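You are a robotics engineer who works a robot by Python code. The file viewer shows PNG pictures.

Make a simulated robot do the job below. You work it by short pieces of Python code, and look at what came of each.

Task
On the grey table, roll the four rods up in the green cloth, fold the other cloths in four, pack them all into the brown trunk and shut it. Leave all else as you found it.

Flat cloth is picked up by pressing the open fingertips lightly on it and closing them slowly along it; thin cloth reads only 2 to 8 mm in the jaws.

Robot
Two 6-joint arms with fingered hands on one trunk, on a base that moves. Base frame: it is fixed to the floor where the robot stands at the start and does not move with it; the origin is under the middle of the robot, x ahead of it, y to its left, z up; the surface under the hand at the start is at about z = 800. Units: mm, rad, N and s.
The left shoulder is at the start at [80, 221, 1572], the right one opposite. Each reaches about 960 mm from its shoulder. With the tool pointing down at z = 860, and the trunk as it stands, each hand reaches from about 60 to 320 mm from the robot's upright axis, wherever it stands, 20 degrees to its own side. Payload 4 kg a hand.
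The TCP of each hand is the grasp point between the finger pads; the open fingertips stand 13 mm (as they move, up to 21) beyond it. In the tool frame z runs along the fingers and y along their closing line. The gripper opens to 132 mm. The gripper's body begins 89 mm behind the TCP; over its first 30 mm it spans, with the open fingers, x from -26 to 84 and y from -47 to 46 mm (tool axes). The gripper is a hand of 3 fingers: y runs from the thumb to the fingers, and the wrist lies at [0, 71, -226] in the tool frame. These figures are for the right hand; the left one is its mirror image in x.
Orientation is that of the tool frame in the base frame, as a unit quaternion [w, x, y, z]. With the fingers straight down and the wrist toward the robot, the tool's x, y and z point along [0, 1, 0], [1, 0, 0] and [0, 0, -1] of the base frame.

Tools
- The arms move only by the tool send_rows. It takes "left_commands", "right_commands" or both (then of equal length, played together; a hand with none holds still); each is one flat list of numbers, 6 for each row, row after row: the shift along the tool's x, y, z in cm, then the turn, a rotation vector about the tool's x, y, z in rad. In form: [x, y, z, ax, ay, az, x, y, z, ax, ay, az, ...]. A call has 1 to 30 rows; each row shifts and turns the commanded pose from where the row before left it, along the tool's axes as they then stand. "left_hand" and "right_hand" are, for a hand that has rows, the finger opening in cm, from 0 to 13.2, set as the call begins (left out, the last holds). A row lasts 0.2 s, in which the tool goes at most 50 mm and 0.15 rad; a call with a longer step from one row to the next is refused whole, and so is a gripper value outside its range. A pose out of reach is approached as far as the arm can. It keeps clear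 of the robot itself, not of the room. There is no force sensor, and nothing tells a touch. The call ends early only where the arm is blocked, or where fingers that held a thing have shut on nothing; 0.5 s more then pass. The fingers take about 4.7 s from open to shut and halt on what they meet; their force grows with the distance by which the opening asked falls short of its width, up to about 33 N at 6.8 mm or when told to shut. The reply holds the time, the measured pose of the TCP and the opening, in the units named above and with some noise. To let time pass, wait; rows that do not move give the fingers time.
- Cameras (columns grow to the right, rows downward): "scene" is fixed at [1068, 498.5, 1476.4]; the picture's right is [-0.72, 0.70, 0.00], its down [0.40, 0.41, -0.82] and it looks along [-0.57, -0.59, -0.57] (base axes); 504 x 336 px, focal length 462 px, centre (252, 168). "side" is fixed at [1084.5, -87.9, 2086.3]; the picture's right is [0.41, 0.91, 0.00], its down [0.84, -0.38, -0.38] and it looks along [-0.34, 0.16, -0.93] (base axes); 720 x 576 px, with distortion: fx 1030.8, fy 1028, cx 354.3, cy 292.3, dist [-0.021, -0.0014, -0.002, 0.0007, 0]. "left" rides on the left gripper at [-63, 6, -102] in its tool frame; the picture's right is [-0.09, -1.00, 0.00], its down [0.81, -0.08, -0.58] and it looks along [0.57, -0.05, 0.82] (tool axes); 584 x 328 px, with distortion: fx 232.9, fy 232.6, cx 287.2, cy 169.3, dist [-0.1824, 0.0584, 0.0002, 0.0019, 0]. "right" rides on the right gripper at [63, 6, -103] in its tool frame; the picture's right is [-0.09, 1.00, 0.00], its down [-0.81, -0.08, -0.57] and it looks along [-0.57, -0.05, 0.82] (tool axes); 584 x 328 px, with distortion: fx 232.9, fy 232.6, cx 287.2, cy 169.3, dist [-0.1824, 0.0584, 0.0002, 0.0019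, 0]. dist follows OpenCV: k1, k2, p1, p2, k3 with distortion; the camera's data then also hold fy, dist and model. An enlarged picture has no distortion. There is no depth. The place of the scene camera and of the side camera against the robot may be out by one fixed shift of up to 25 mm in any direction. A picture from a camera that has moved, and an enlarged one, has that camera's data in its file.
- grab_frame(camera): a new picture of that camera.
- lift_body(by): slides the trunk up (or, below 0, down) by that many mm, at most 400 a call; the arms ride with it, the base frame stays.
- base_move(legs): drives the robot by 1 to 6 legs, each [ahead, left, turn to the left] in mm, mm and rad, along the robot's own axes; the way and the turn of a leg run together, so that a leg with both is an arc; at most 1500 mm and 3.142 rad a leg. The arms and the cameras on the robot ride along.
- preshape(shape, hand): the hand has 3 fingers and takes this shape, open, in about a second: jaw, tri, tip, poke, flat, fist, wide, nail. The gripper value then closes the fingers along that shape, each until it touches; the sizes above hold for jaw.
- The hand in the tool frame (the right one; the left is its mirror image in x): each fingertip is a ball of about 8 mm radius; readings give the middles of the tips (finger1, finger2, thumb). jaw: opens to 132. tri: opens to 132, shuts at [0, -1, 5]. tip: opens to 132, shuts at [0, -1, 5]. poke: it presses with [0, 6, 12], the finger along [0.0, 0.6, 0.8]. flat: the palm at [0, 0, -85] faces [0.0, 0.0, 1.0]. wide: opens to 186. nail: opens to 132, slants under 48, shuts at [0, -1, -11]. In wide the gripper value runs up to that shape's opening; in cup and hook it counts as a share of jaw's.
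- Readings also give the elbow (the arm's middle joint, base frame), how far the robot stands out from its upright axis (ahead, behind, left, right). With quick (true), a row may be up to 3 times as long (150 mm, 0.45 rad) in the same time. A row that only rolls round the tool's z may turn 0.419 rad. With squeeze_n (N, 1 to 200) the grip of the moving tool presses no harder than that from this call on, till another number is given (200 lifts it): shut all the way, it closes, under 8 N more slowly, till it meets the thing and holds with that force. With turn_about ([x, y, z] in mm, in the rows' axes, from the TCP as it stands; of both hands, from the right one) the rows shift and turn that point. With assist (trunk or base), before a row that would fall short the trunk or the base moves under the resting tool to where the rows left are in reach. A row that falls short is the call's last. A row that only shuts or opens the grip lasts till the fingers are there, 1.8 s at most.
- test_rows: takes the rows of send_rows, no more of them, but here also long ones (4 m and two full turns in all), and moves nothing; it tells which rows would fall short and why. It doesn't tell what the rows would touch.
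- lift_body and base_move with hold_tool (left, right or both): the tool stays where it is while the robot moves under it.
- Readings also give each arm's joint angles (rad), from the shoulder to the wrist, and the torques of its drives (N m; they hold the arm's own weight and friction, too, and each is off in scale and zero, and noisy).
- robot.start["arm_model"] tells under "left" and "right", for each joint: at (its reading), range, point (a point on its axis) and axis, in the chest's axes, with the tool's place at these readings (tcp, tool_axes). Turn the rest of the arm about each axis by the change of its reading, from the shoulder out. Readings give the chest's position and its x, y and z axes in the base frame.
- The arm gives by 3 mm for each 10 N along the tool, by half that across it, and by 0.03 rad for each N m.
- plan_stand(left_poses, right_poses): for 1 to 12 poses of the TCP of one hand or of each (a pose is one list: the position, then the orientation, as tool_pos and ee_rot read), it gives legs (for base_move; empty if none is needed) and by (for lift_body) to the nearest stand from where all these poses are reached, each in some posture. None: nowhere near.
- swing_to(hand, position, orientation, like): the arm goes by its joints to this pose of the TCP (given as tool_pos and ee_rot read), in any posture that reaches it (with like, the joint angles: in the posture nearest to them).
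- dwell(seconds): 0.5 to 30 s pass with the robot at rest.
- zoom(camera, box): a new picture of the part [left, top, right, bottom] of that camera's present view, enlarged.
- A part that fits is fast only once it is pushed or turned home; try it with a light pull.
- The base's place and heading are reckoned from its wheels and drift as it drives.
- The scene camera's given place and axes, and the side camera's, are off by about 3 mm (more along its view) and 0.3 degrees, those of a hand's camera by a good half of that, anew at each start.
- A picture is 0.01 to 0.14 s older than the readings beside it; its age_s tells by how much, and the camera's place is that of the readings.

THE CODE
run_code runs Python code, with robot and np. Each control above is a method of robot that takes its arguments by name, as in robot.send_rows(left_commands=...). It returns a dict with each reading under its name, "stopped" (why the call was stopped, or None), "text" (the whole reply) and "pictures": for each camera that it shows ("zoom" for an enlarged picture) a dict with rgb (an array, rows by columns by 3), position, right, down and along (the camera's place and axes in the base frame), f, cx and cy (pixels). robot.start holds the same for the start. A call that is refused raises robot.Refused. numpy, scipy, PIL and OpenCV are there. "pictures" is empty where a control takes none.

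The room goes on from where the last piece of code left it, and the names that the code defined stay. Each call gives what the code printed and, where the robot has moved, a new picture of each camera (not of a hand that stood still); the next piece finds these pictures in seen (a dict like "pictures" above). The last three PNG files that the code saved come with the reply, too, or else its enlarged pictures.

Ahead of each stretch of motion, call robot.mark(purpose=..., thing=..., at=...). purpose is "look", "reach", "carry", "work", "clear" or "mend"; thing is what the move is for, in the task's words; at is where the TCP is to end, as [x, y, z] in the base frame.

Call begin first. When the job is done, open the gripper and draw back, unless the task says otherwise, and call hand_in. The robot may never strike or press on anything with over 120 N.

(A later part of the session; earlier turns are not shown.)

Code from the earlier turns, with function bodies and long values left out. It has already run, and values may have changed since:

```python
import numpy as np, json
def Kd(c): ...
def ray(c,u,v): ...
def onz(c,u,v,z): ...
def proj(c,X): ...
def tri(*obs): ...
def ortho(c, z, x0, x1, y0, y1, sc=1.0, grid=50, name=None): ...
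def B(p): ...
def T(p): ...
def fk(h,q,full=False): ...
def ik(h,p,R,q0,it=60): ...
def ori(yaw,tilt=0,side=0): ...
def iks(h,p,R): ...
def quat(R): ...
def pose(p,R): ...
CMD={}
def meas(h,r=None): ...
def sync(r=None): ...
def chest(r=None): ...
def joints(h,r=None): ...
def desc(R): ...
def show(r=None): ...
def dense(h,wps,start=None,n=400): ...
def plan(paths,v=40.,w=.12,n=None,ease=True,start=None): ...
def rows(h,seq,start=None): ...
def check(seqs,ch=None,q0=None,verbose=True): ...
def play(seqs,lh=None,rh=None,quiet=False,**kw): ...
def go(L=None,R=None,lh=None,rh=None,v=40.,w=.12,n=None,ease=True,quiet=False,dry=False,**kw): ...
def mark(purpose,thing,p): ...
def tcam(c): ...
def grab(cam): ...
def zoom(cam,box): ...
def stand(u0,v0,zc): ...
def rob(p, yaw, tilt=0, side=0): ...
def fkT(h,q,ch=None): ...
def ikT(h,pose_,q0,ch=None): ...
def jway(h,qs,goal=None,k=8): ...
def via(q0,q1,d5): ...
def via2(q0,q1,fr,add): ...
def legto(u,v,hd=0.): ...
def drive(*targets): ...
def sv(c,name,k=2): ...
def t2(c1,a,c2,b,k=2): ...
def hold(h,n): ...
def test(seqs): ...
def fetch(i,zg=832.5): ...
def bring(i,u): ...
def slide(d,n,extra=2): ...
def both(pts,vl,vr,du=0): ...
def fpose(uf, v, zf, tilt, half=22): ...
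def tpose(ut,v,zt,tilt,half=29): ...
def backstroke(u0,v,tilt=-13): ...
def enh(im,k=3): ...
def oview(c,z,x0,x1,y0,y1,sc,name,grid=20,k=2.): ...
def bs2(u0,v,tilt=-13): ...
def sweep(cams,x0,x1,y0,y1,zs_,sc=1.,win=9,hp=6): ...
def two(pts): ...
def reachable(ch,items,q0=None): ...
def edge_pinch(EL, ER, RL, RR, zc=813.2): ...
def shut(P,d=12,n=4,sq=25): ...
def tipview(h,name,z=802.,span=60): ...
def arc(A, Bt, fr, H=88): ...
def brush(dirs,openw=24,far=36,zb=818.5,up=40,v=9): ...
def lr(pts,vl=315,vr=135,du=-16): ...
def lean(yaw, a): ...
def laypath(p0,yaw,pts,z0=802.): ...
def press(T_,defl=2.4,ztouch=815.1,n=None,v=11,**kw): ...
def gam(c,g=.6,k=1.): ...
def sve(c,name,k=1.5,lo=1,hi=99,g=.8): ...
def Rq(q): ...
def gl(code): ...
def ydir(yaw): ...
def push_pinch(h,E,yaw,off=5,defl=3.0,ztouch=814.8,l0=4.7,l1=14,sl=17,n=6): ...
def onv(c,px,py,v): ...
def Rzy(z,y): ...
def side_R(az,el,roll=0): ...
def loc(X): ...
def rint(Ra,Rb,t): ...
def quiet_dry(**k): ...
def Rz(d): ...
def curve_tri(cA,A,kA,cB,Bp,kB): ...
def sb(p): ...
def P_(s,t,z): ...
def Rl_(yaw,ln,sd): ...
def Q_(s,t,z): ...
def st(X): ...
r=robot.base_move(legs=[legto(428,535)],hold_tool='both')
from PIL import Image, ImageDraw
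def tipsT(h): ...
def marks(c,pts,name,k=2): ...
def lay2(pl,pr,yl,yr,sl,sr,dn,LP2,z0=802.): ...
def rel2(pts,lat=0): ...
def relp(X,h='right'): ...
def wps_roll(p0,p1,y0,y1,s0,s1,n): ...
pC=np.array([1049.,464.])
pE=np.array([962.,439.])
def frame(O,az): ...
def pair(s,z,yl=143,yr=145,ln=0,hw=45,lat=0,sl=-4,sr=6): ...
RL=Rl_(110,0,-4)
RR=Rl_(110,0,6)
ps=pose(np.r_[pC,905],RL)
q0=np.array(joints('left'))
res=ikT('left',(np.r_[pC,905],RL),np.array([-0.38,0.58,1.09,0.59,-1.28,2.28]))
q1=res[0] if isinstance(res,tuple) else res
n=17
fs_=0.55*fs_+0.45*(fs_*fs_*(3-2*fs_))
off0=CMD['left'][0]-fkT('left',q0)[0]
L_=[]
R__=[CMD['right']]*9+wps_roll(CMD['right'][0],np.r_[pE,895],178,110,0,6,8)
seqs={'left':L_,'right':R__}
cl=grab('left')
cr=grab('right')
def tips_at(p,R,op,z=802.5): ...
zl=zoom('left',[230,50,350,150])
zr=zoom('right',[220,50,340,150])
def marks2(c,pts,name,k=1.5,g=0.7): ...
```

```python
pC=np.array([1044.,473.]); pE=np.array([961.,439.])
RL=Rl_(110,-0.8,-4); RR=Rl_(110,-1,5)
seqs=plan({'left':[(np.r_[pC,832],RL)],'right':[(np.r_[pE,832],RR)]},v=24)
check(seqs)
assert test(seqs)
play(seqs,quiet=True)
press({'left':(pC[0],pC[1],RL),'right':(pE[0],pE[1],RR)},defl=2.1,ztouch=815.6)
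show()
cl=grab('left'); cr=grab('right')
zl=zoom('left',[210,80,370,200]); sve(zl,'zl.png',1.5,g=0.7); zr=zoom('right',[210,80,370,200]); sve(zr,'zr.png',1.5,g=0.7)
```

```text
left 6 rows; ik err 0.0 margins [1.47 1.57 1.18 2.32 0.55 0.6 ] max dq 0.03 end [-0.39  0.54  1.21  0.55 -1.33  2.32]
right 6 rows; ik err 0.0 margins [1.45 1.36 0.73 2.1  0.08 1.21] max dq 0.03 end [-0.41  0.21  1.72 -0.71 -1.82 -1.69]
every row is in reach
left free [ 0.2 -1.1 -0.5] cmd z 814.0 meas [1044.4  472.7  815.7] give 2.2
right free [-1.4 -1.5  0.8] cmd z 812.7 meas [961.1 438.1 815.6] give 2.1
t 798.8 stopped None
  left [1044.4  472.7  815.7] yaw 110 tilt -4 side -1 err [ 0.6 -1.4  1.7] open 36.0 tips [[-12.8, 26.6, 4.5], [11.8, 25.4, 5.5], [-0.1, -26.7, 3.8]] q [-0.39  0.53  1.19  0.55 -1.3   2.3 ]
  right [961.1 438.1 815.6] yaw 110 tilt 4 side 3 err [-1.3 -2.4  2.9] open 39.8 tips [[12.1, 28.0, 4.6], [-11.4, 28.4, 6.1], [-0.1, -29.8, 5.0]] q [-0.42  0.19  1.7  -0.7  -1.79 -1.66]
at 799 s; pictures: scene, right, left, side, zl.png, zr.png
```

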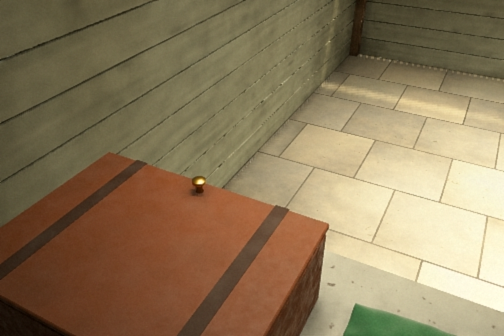

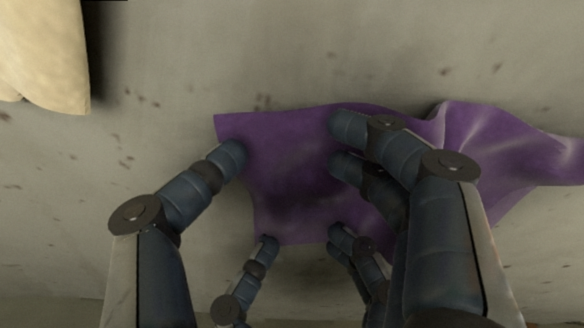

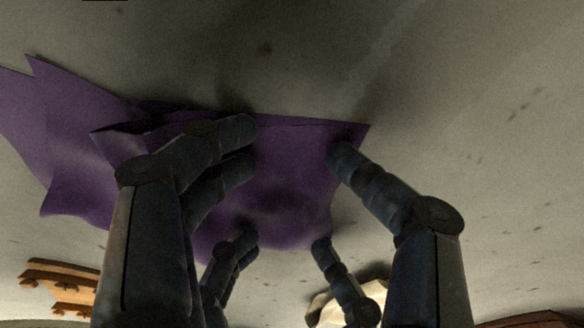

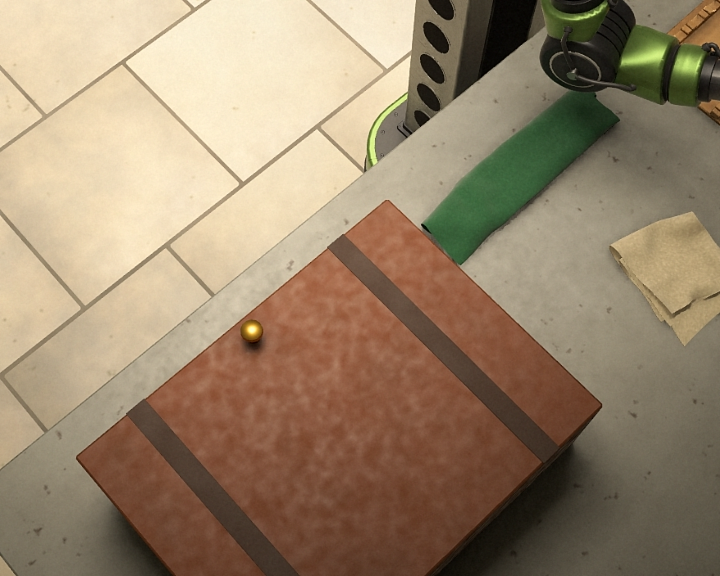

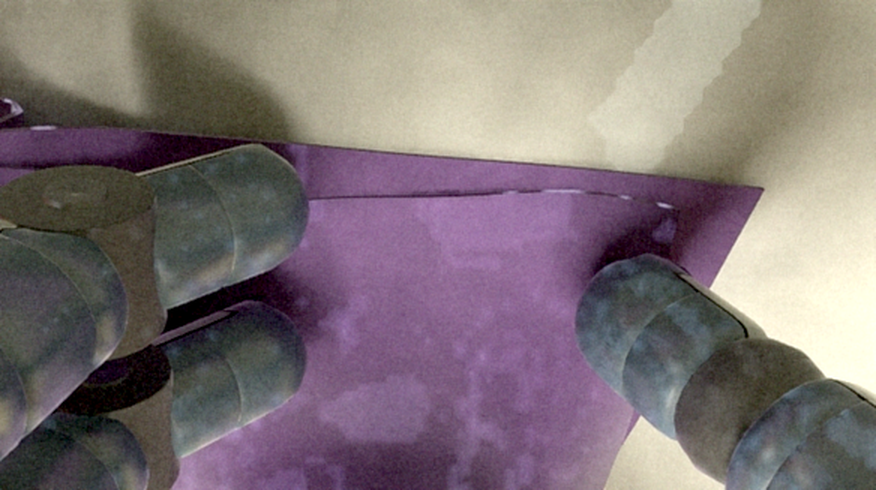

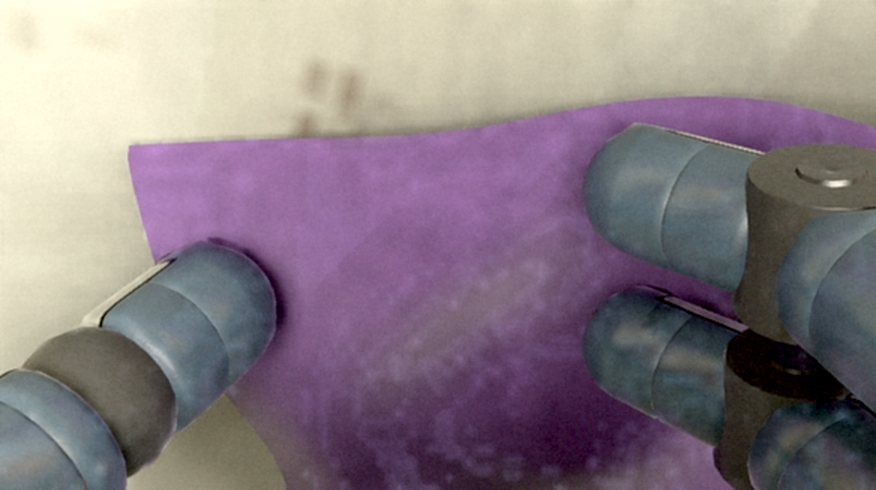

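```python
mark('work','purple cloth',np.r_[pC,870])
dth=-ydir(110)
seqs=slide({'left':18*dth,'right':19*dth},7,2)
assert test(seqs)
play(seqs,lh=0,rh=0,squeeze_n=25)
pl,RL=CMD['left']; pr,RR=CMD['right']
d_=-14*dth+[0,0,50]
seqs=plan({'left':[(pl+d_,RL)],'right':[(pr+d_,RR)]},n=6)
check(seqs)
assert test(seqs)
play(seqs)
cl=grab('left'); cr=grab('right')
sve(cl,'left.png',2,g=0.7); sve(cr,'right.png',2,g=0.7)
zl=zoom('left',[210,80,370,200]); sve(zl,'zl.png',1.5,g=0.7)
```

```text
every row is in reach
t 801.2 stopped None
  left [1051.3  456.1  815.3] yaw 110 tilt -4 side -1 err [ 1.4 -1.1  1.3] open 0.0 tips [[-12.1, -1.3, 2.0], [12.0, 3.5, 6.7], [0.2, -5.3, 3.1]] q [-0.41  0.57  1.12  0.55 -1.26  2.3 ]
  right [969.  420.9 815.6] yaw 110 tilt 5 side 3 err [ 0.  -1.8  2.9] open 0.0 tips [[11.6, 7.5, 5.4], [-12.0, 4.9, 6.3], [0.1, -9.2, 4.1]] q [-0.37  0.19  1.7  -0.7  -1.76 -1.7 ]
left 6 rows; ik err 0.0 margins [1.46 1.58 1.07 2.31 0.61 0.64] max dq 0.04 end [-0.39  0.56  1.27  0.54 -1.4   2.36]
right 6 rows; ik err 0.0 margins [1.47 1.36 0.8  2.14 0.13 1.24] max dq 0.03 end [-0.4   0.24  1.77 -0.72 -1.87 -1.76]
every row is in reach
t 803.3 stopped None
  left [1045.6  468.7  862.6] yaw 110 tilt -4 side -1 err [ 0.5 -1.6 -1.4] open 0.0 tips [[-12.1, -1.3, 2.0], [12.0, 3.5, 6.7], [0.2, -5.3, 3.1]] q [-0.4   0.55  1.3   0.53 -1.4   2.37]
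  right [963.8 433.4 862.9] yaw 110 tilt 4 side 3 err [-0.4 -2.4  0.2] open 0.0 tips [[12.1, 6.5, 4.2], [-12.0, 4.9, 6.3], [0.8, -6.2, 2.6]] q [-0.4   0.22  1.8  -0.73 -1.88 -1.76]
at 803 s; pictures: scene, right, left, side, left.png, right.png, zl.png
```

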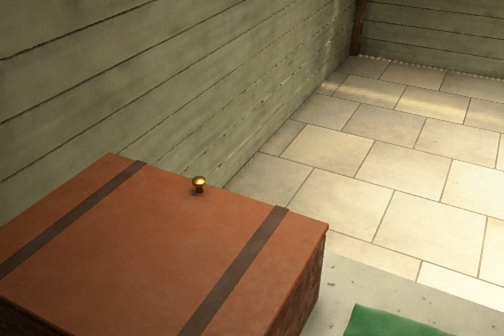

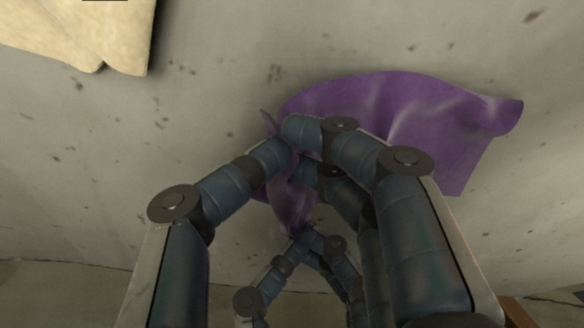

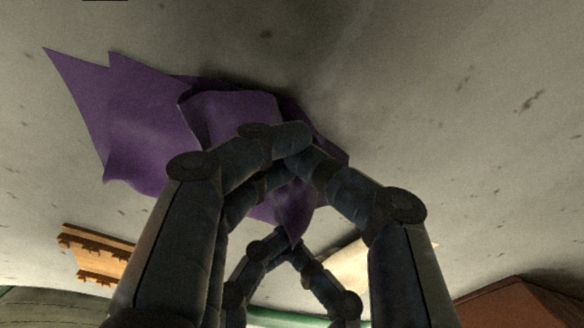

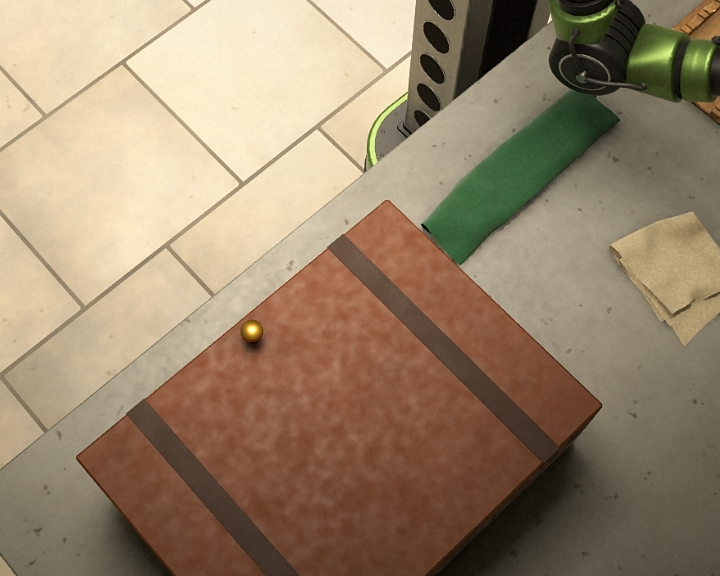

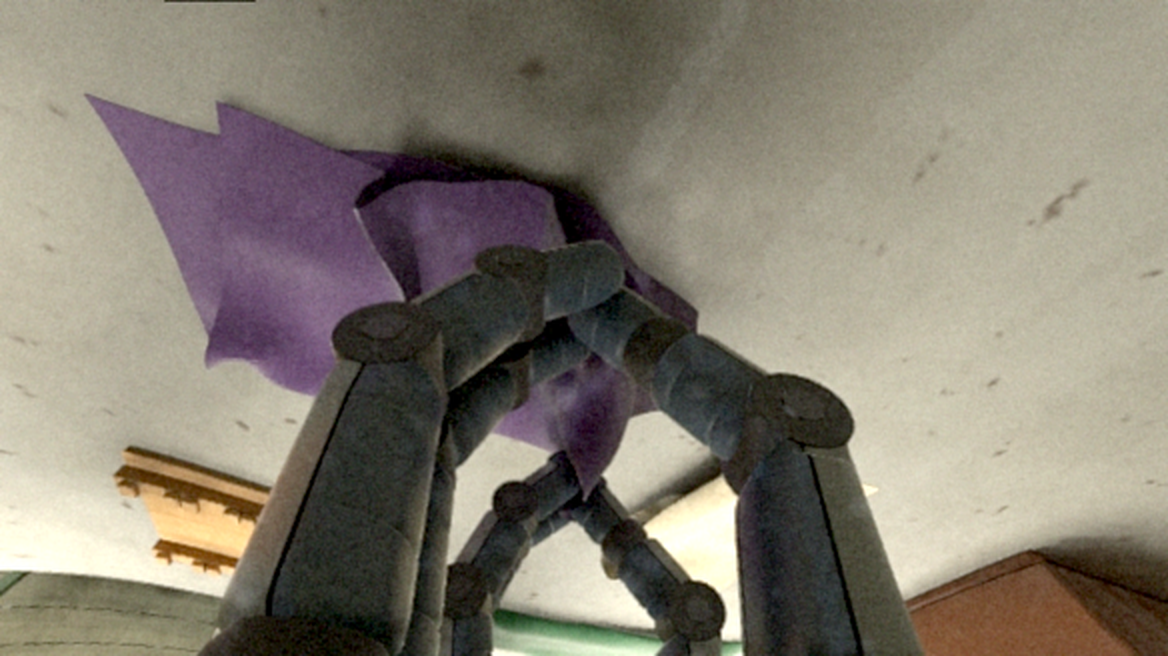

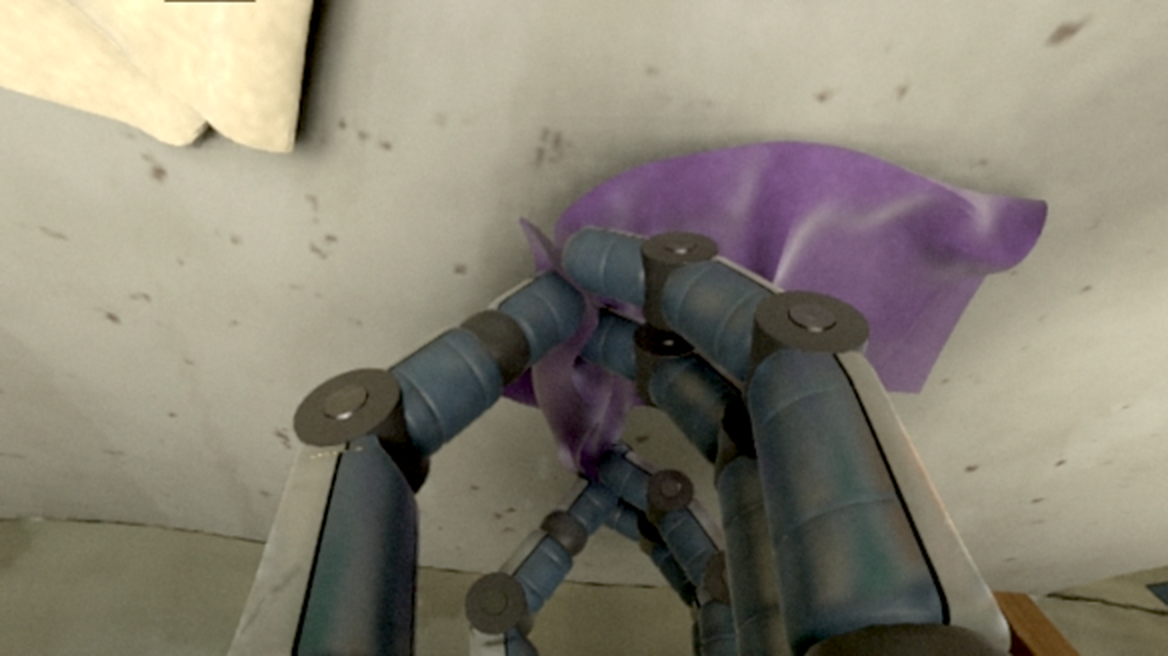

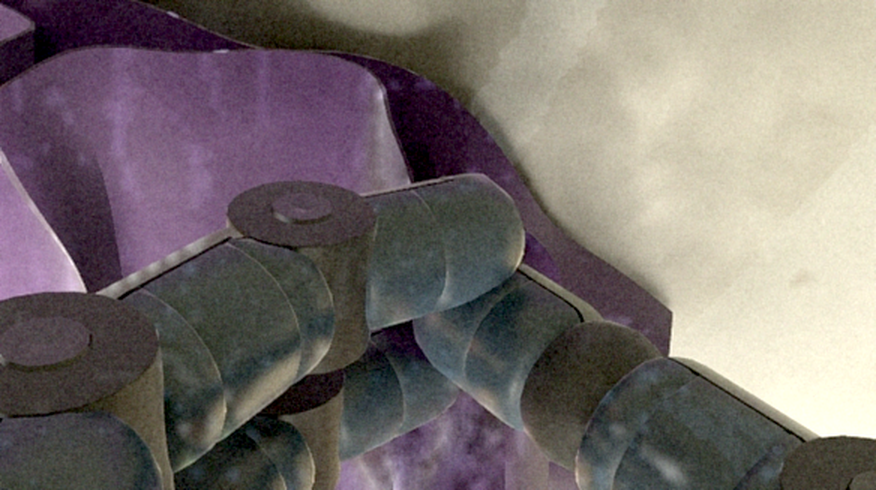

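```python
zr=zoom('right',[240,160,350,270]); sve(zr,'zr.png',1.5,g=0.7)
zl=zoom('left',[240,130,370,260]); sve(zl,'zl.png',1.5,g=0.7)
for px in [(697,312),(697,332),(640,275),(590,195),(500,165),(652,410),(85,95),(218,102)]:
    print(px,np.round(onz(cl,px[0]/2,px[1]/2,802)))
oview(cl,802.5,880,1120,360,680,2.8,'ol.png',grid=20)
```

```text
(697, 312) [1028.  406.  802.]
(697, 332) [1019.  400.  802.]
(640, 275) [1033.  436.  802.]
(590, 195) [1054.  469.  802.]
(500, 165) [1051.  502.  802.]
(652, 410) [968. 391. 802.]
(85, 95) [1015.  646.  802.]
(218, 102) [1033.  602.  802.]
at 803 s; pictures: zr.png, zl.png, ol.png
```

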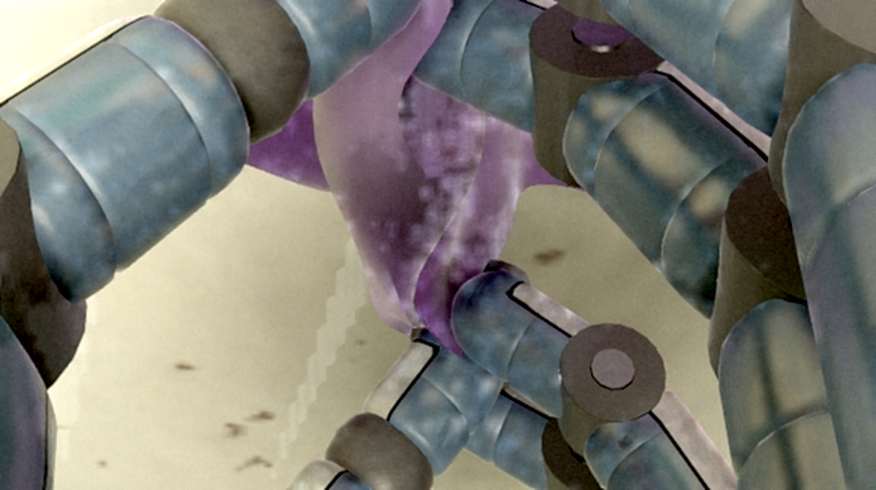

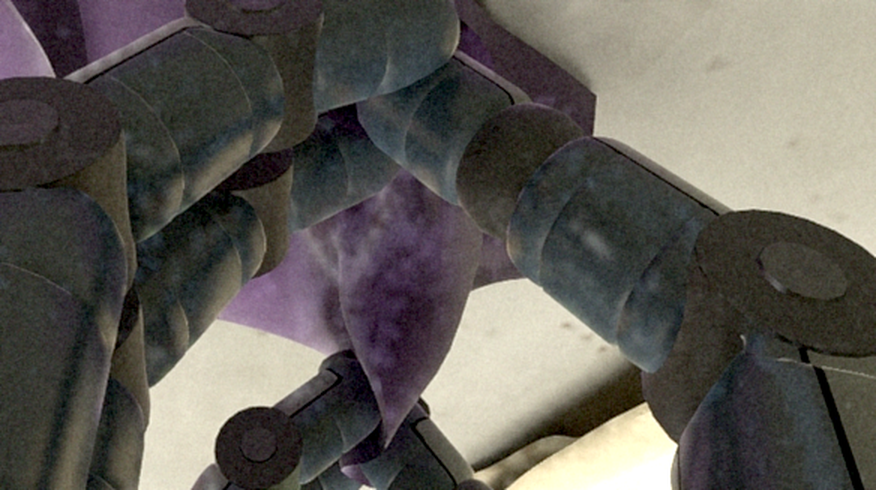

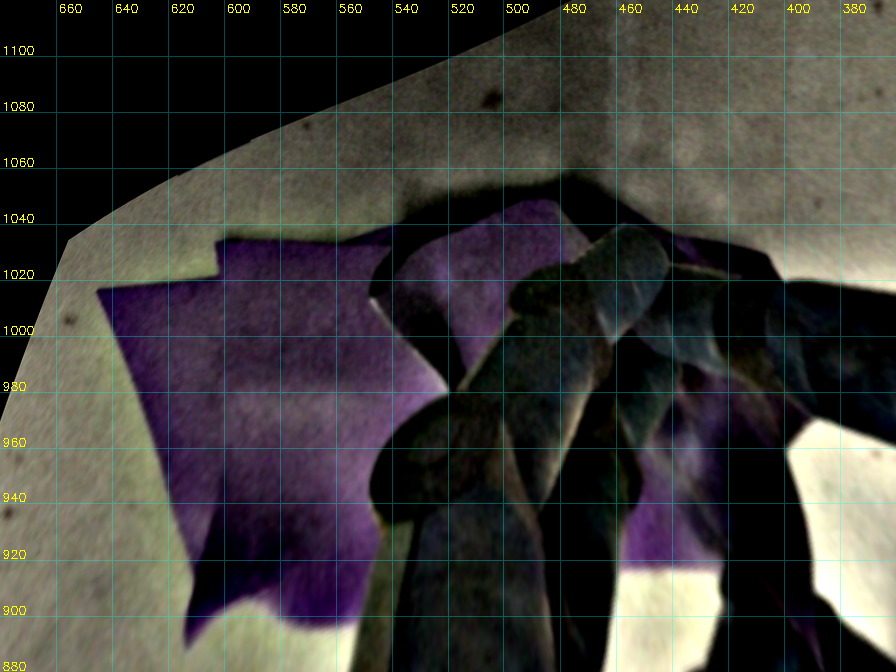

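```python
tl=tipsT('left'); print(np.round(tl,1), np.round(meas('left')[0],1))
for px in [(410,330),(460,355),(375,300)]:
    o_,d_=ray(zr,px[0]/1.5,px[1]/1.5); d_=d_/np.linalg.norm(d_)
    for back in (0,10,20):
        k_=(tl[2]-o_)@d_-back; print(px,back,np.round(o_+k_*d_-meas('left')[0],1))
print(np.round(tri((zr,460/1.5,355/1.5),(zl,385/1.5,448/1.5))[0],1))
```

```text
[[1057.3  471.6  859.8]
 [1032.7  467.8  856.8]
 [1047.   463.7  859.4]] [1045.6  468.7  862.6]
(410, 330) 0 [  0.1 -12.8  -8.3]
(410, 330) 10 [ -7.9 -15.1  -2.7]
(410, 330) 20 [-15.9 -17.4   2.8]
(460, 355) 0 [ 0.1 -3.5 -4.3]
(460, 355) 10 [-7.9 -6.3  1. ]
(460, 355) 20 [-15.9  -9.1   6.3]
(375, 300) 0 [ -1.7 -19.8 -12.4]
(375, 300) 10 [ -9.6 -21.8  -6.6]
(375, 300) 20 [-17.5 -23.7  -0.9]
[1002.1  447.9  888.1]
at 803 s; pictures: none, as the robot has not moved
```

```python
for px in [(295,150),(195,145),(312,5)]: print(np.round(onz(cr,px[0]/2,px[1]/2,806)))
RL=Rl_(106,0,-4); RR=Rl_(110,0,5)
mark('mend','purple cloth',[1021,432,820])
seqs=plan({'left':[([1030,445,842],RL),([1021,433,823],RL)],'right':[([947,411,842],RR),([936,402,826],RR)]},v=14)
check(seqs)
assert test(seqs)
play(seqs)
cl=grab('left'); cr=grab('right')
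sve(cl,'left.png',2,g=0.7); sve(cr,'right.png',2,g=0.7)
zl=zoom('left',[210,80,370,200]); sve(zl,'zl.png',1.5,g=0.7)
```

```text
[959. 334. 806.]
[964. 298. 806.]
[913. 342. 806.]
left 7 rows; ik err 0.0 margins [1.41 1.6  1.16 2.3  0.61 0.65] max dq 0.03 end [-0.46  0.53  1.2   0.56 -1.3   2.3 ]
right 7 rows; ik err 0.0 margins [1.47 1.26 0.74 2.13 0.14 1.24] max dq 0.03 end [-0.36  0.11  1.82 -0.72 -1.79 -1.74]
every row is in reach
t 805.0 stopped None
  left [1021.8  431.9  822.2] yaw 106 tilt -4 side -1 err [ 0.8 -1.1 -0.8] open 0.0 tips [[-12.1, -1.3, 2.0], [12.0, 3.5, 6.7], [0.2, -5.3, 3.1]] q [-0.46  0.52  1.22  0.55 -1.31  2.31]
  right [935.9 399.9 827. ] yaw 110 tilt 5 side 2 err [-0.1 -2.1  1. ] open 0.0 tips [[12.1, 6.5, 4.2], [-12.0, 4.9, 6.3], [0.8, -6.2, 2.6]] q [-0.36  0.1   1.85 -0.72 -1.79 -1.74]
at 805 s; pictures: scene, right, left, side, left.png, right.png, zl.png
```

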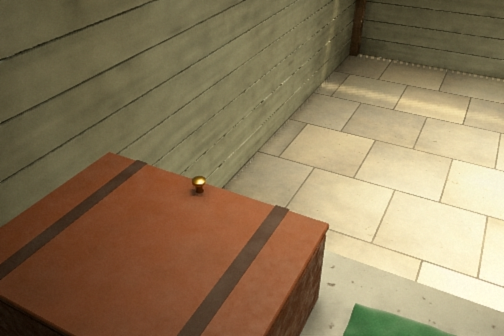

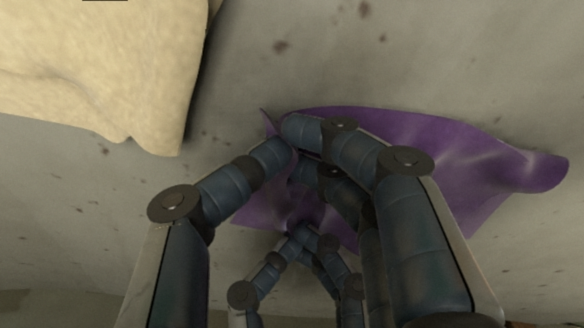

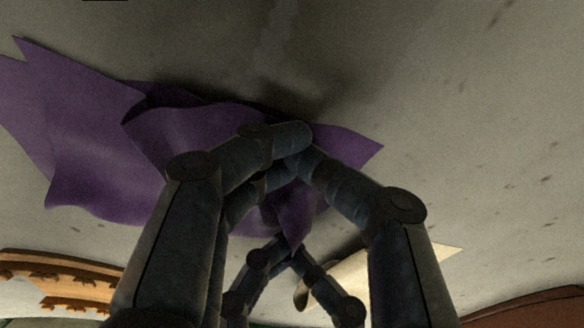

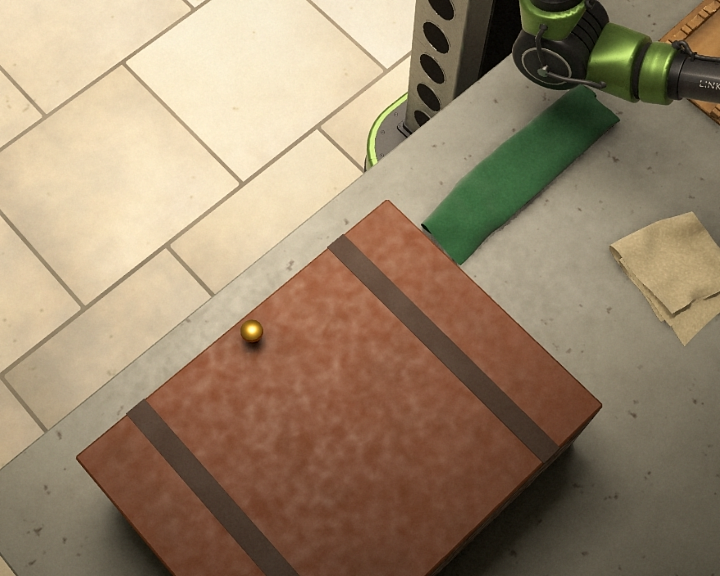

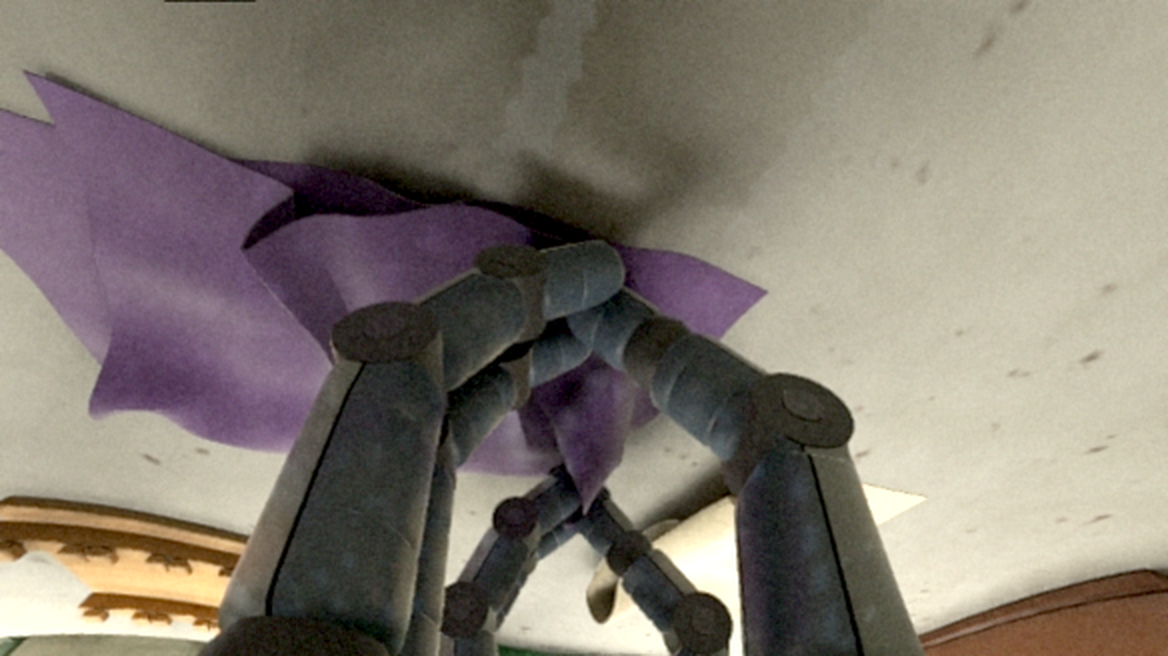

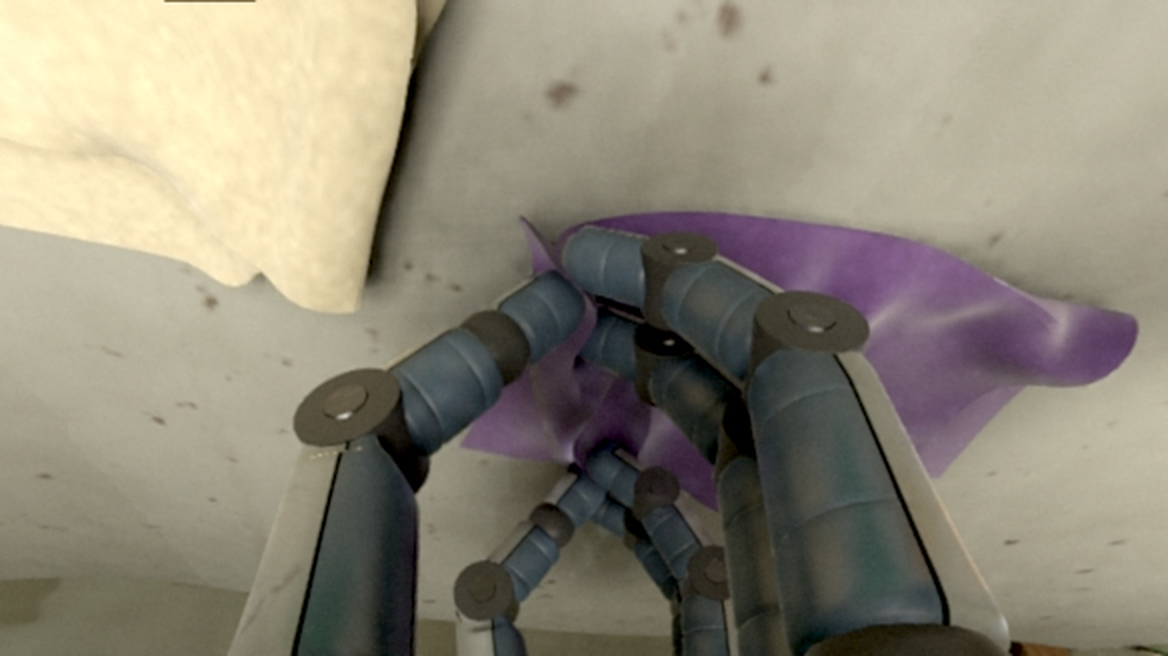

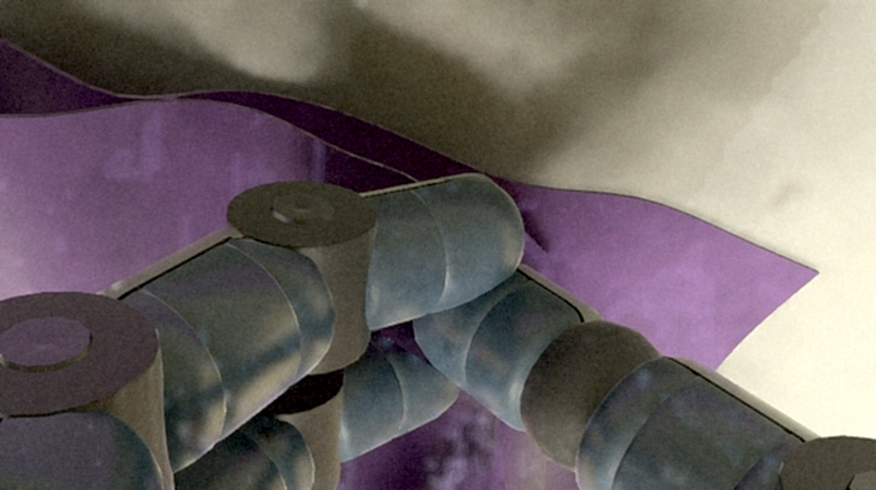

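```python
for px in [(767,292),(690,254),(622,246),(490,203),(715,338),(655,418),(630,432),(25,70),(232,160)]:
    print(px,np.round(onz(cl,px[0]/2,px[1]/2,802)))
print(np.round(onz(zl,545/1.5,245/1.5,806)))
print(np.round(tri((cl,767/2,292/2),(cr,462/2,446/2))[0],1))
print('beige', np.round(onz(cr,358/2,311/2,808)))
```

```text
(767, 292) [1037.  375.  802.]
(690, 254) [1039.  404.  802.]
(622, 246) [1034.  423.  802.]
(490, 203) [1033.  462.  802.]
(715, 338) [1015.  381.  802.]
(655, 418) [973. 381. 802.]
(630, 432) [962. 386. 802.]
(25, 70) [1026.  579.  802.]
(232, 160) [1022.  534.  802.]
[1028.  417.  806.]
[1036.7  375.1  801.6]
beige [966. 336. 808.]
at 805 s; pictures: none, as the robot has not moved
```

```python
RL=Rl_(98,0,-4)
seqs=plan({'left':[([1022,417,827],Rl_(102,0,-4)),([1023,400,822],RL)]},v=9)
check(seqs)
seqs['right']=[CMD['right']]*len(seqs['left'])
assert test(seqs)
play({'left':seqs['left']})
cl=grab('left'); cr=grab('right')
sve(cl,'left.png',2,g=0.7); sve(cr,'right.png',2,g=0.7)
zl=zoom('left',[210,80,370,200]); sve(zl,'zl.png',1.5,g=0.7)
```

```text
left 6 rows; ik err 0.0 margins [1.37 1.54 1.01 2.26 0.69 0.71] max dq 0.04 end [-0.5   0.62  1.05  0.61 -1.31  2.18]
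left hand would fall short: row 5 (row 5: the arm would meet the other arm; short by 4.0 mm and 0.017 rad; the last pose is in reach with the trunk moved by -100.0 mm; with assist the robot looks for a place from which the rows are in reach)
Traceback (most recent call last):
  File "code278", line 5, in <module>
    assert test(seqs)
           ~~~~^^^^^^
AssertionError
at 805 s; pictures: scene, side
```

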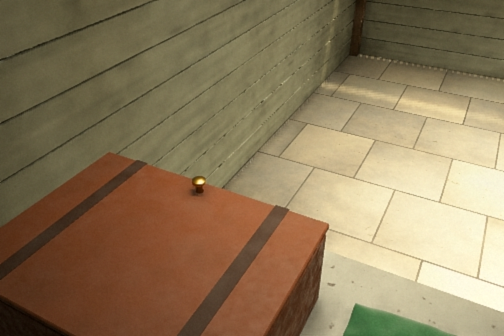

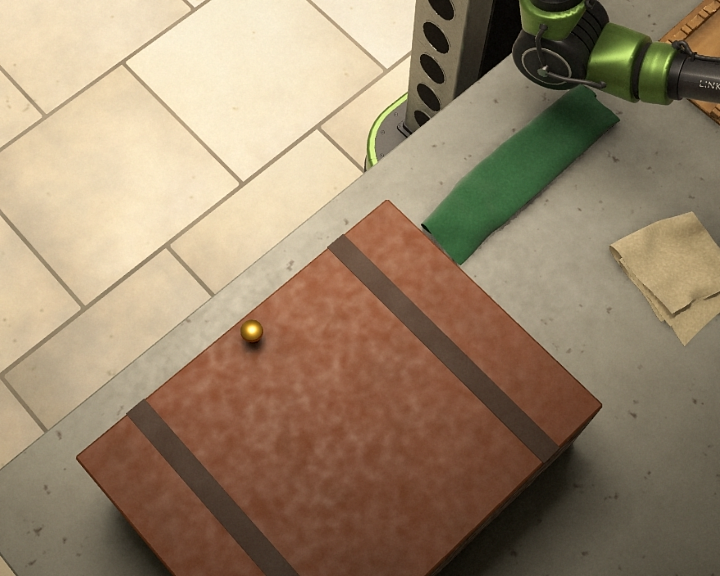

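```python
RL=Rl_(98,0,-4); RR=Rl_(112,-10,16)
seqs=plan({'left':[([1022,417,827],Rl_(102,0,-4)),([1023,400,822],RL)],'right':[([936,402,827],Rl_(111,-6,12)),([936,402,827],RR)]},v=9,w=0.07)
check(seqs)
s2={h:seqs[h]+[(np.array([1022,393,814.]),Rl_(95,0,-4)) if h=='left' else seqs[h][-1]] for h in seqs}
assert test(s2)
play(seqs)
cl=grab('left'); cr=grab('right')
sve(cl,'left.png',2,g=0.7); sve(cr,'right.png',2,g=0.7)
zl=zoom('left',[210,80,370,200]); sve(zl,'zl.png',1.5,g=0.7)
```

```text
left 7 rows; ik err 0.0 margins [1.37 1.54 1.01 2.26 0.69 0.71] max dq 0.04 end [-0.5   0.62  1.05  0.61 -1.31  2.18]
right 7 rows; ik err 0.0 margins [1.51 1.15 0.61 2.16 0.23 1.27] max dq 0.05 end [-0.25  0.    1.96 -0.49 -1.62 -1.71]
every row is in reach
t 807.6 stopped None
  left [1024.   398.8  820.5] yaw 98 tilt -4 side -0 err [ 1.  -1.2 -1.5] open 0.0 tips [[-12.1, -1.3, 2.0], [12.0, 3.5, 6.7], [0.2, -5.3, 3.1]] q [-0.5   0.61  1.07  0.6  -1.31  2.19]
  right [935.1 400.5 827.4] yaw 113 tilt 11 side 15 err [-0.9 -1.5  0.4] open 0.0 tips [[12.1, 6.5, 4.2], [-12.0, 4.9, 6.3], [0.8, -6.2, 2.6]] q [-0.26 -0.01  1.98 -0.49 -1.62 -1.71]
at 808 s; pictures: scene, right, left, side, left.png, right.png, zl.png
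```

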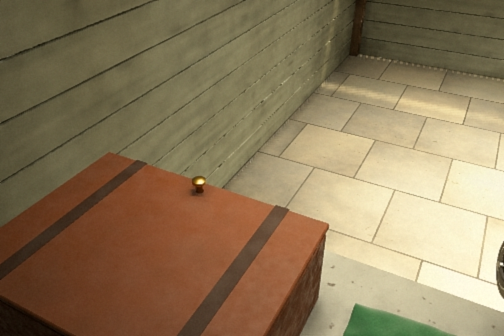

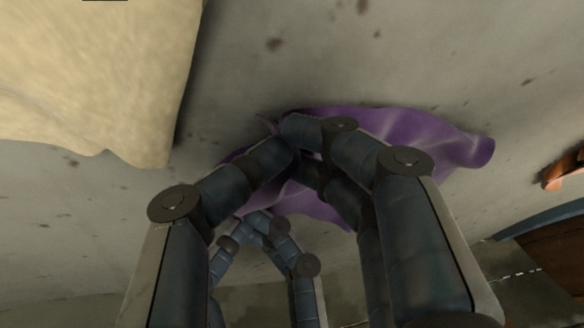

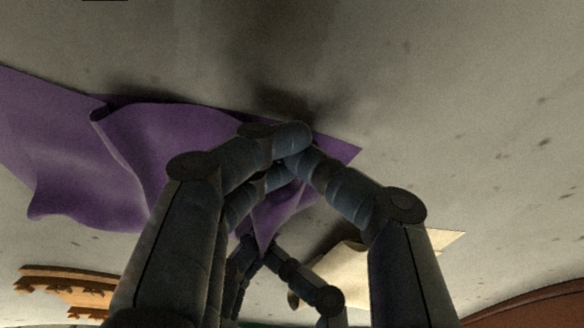

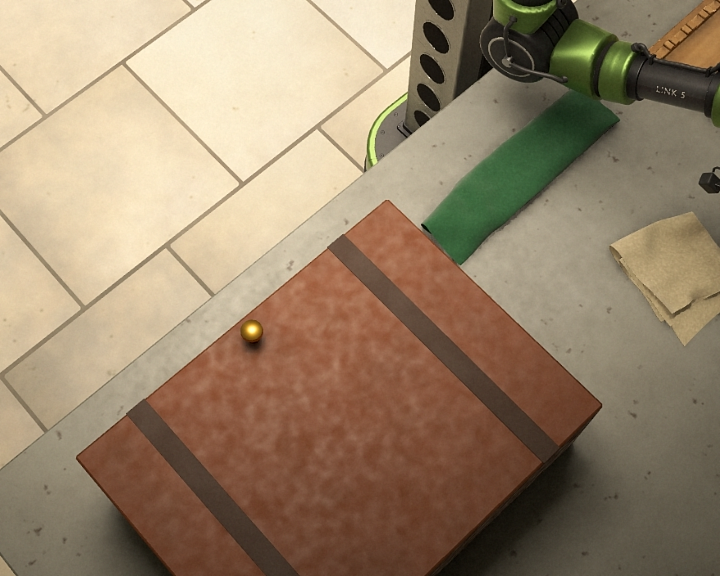

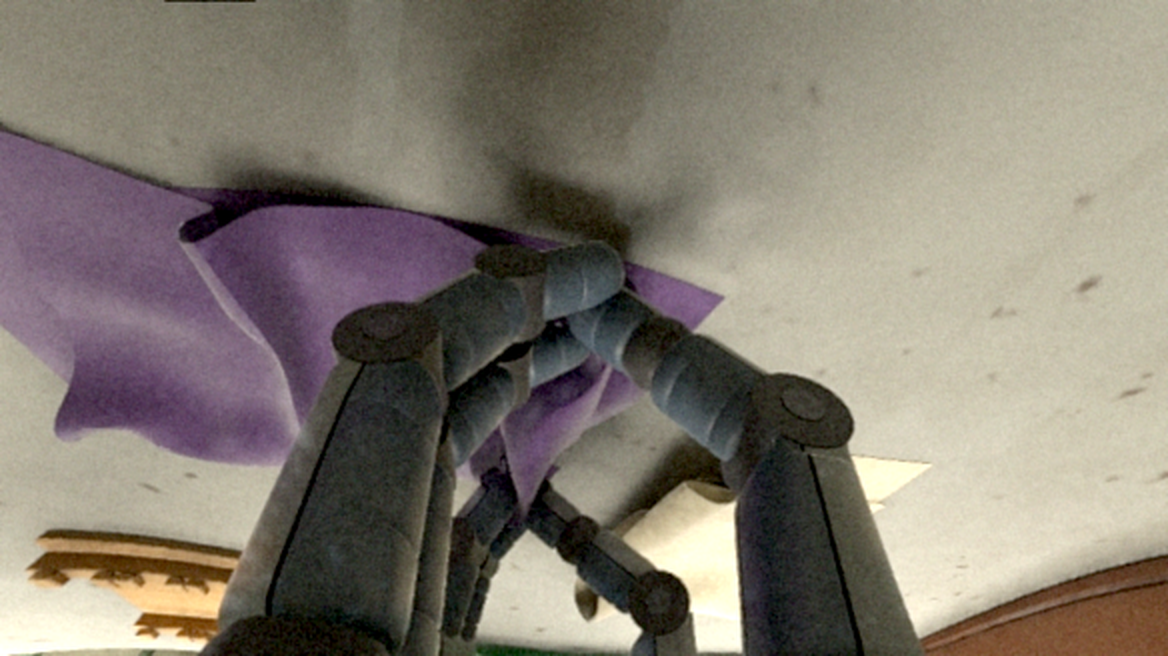

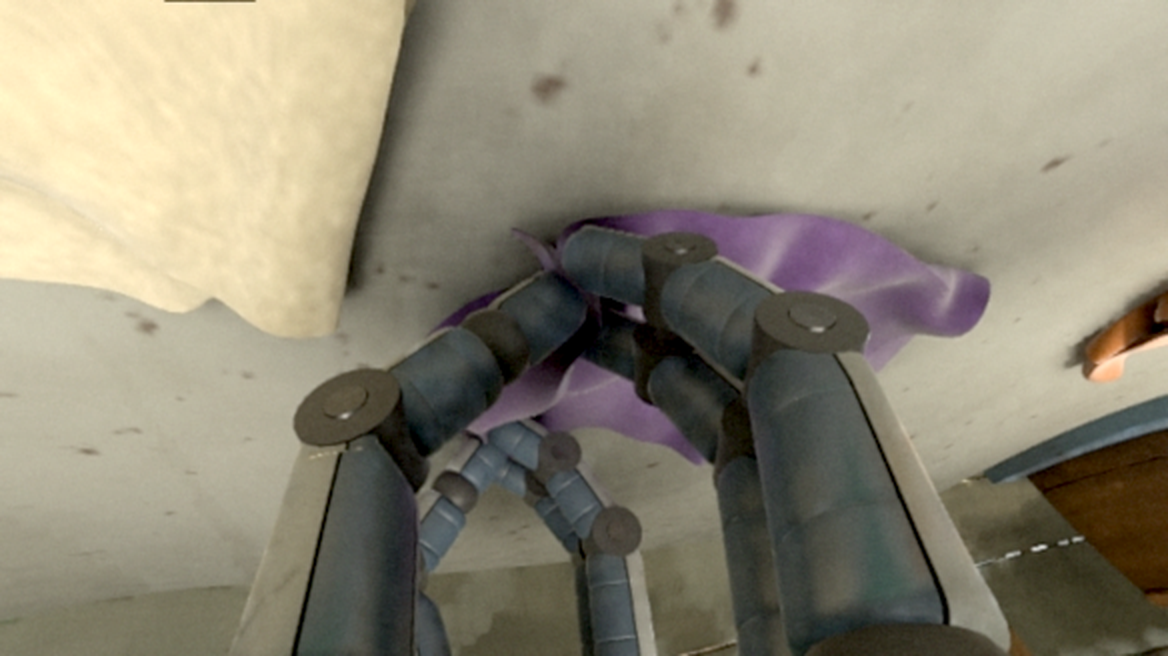

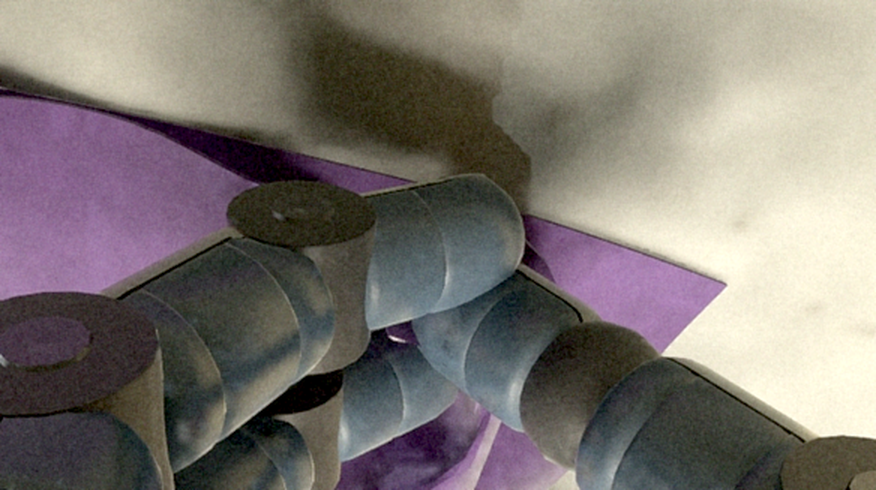

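```python
RL=Rl_(96,0,-4)
seqs=plan({'left':[([1022,392,822],RL)]},n=6,ease=False)
seqs['left']+=[(np.array([1020,392,826.]),RL),(np.array([1018,392,830.]),RL)]
s2={'left':seqs['left'],'right':[CMD['right']]*len(seqs['left'])}
assert test(s2)
play(seqs,lh=38)
cl=grab('left'); cr=grab('right')
sve(cr,'right.png',2,g=0.7)
zl=zoom('left',[210,80,370,220]); sve(zl,'zl.png',1.5,g=0.7)
oview(cl,803,930,1070,330,470,5.6,'ol.png',grid=10)
```

```text
every row is in reach
t 809.9 stopped None
  left [1019.   390.5  828.6] yaw 96 tilt -4 side -0 err [ 1.  -1.5 -1.4] open 37.8 tips [[-12.1, 26.6, 5.9], [11.7, 26.3, 5.1], [0.1, -29.5, 4.1]] q [-0.52  0.62  1.08  0.6  -1.34  2.19]
  right [935.  400.6 827.4] yaw 113 tilt 11 side 15 err [-1.  -1.4  0.4] open 0.0 tips [[12.1, 6.5, 4.2], [-12.0, 4.9, 6.3], [0.8, -6.2, 2.6]] q [-0.26 -0.01  1.98 -0.49 -1.63 -1.71]
at 810 s; pictures: scene, left, side, right.png, zl.png, ol.png
```

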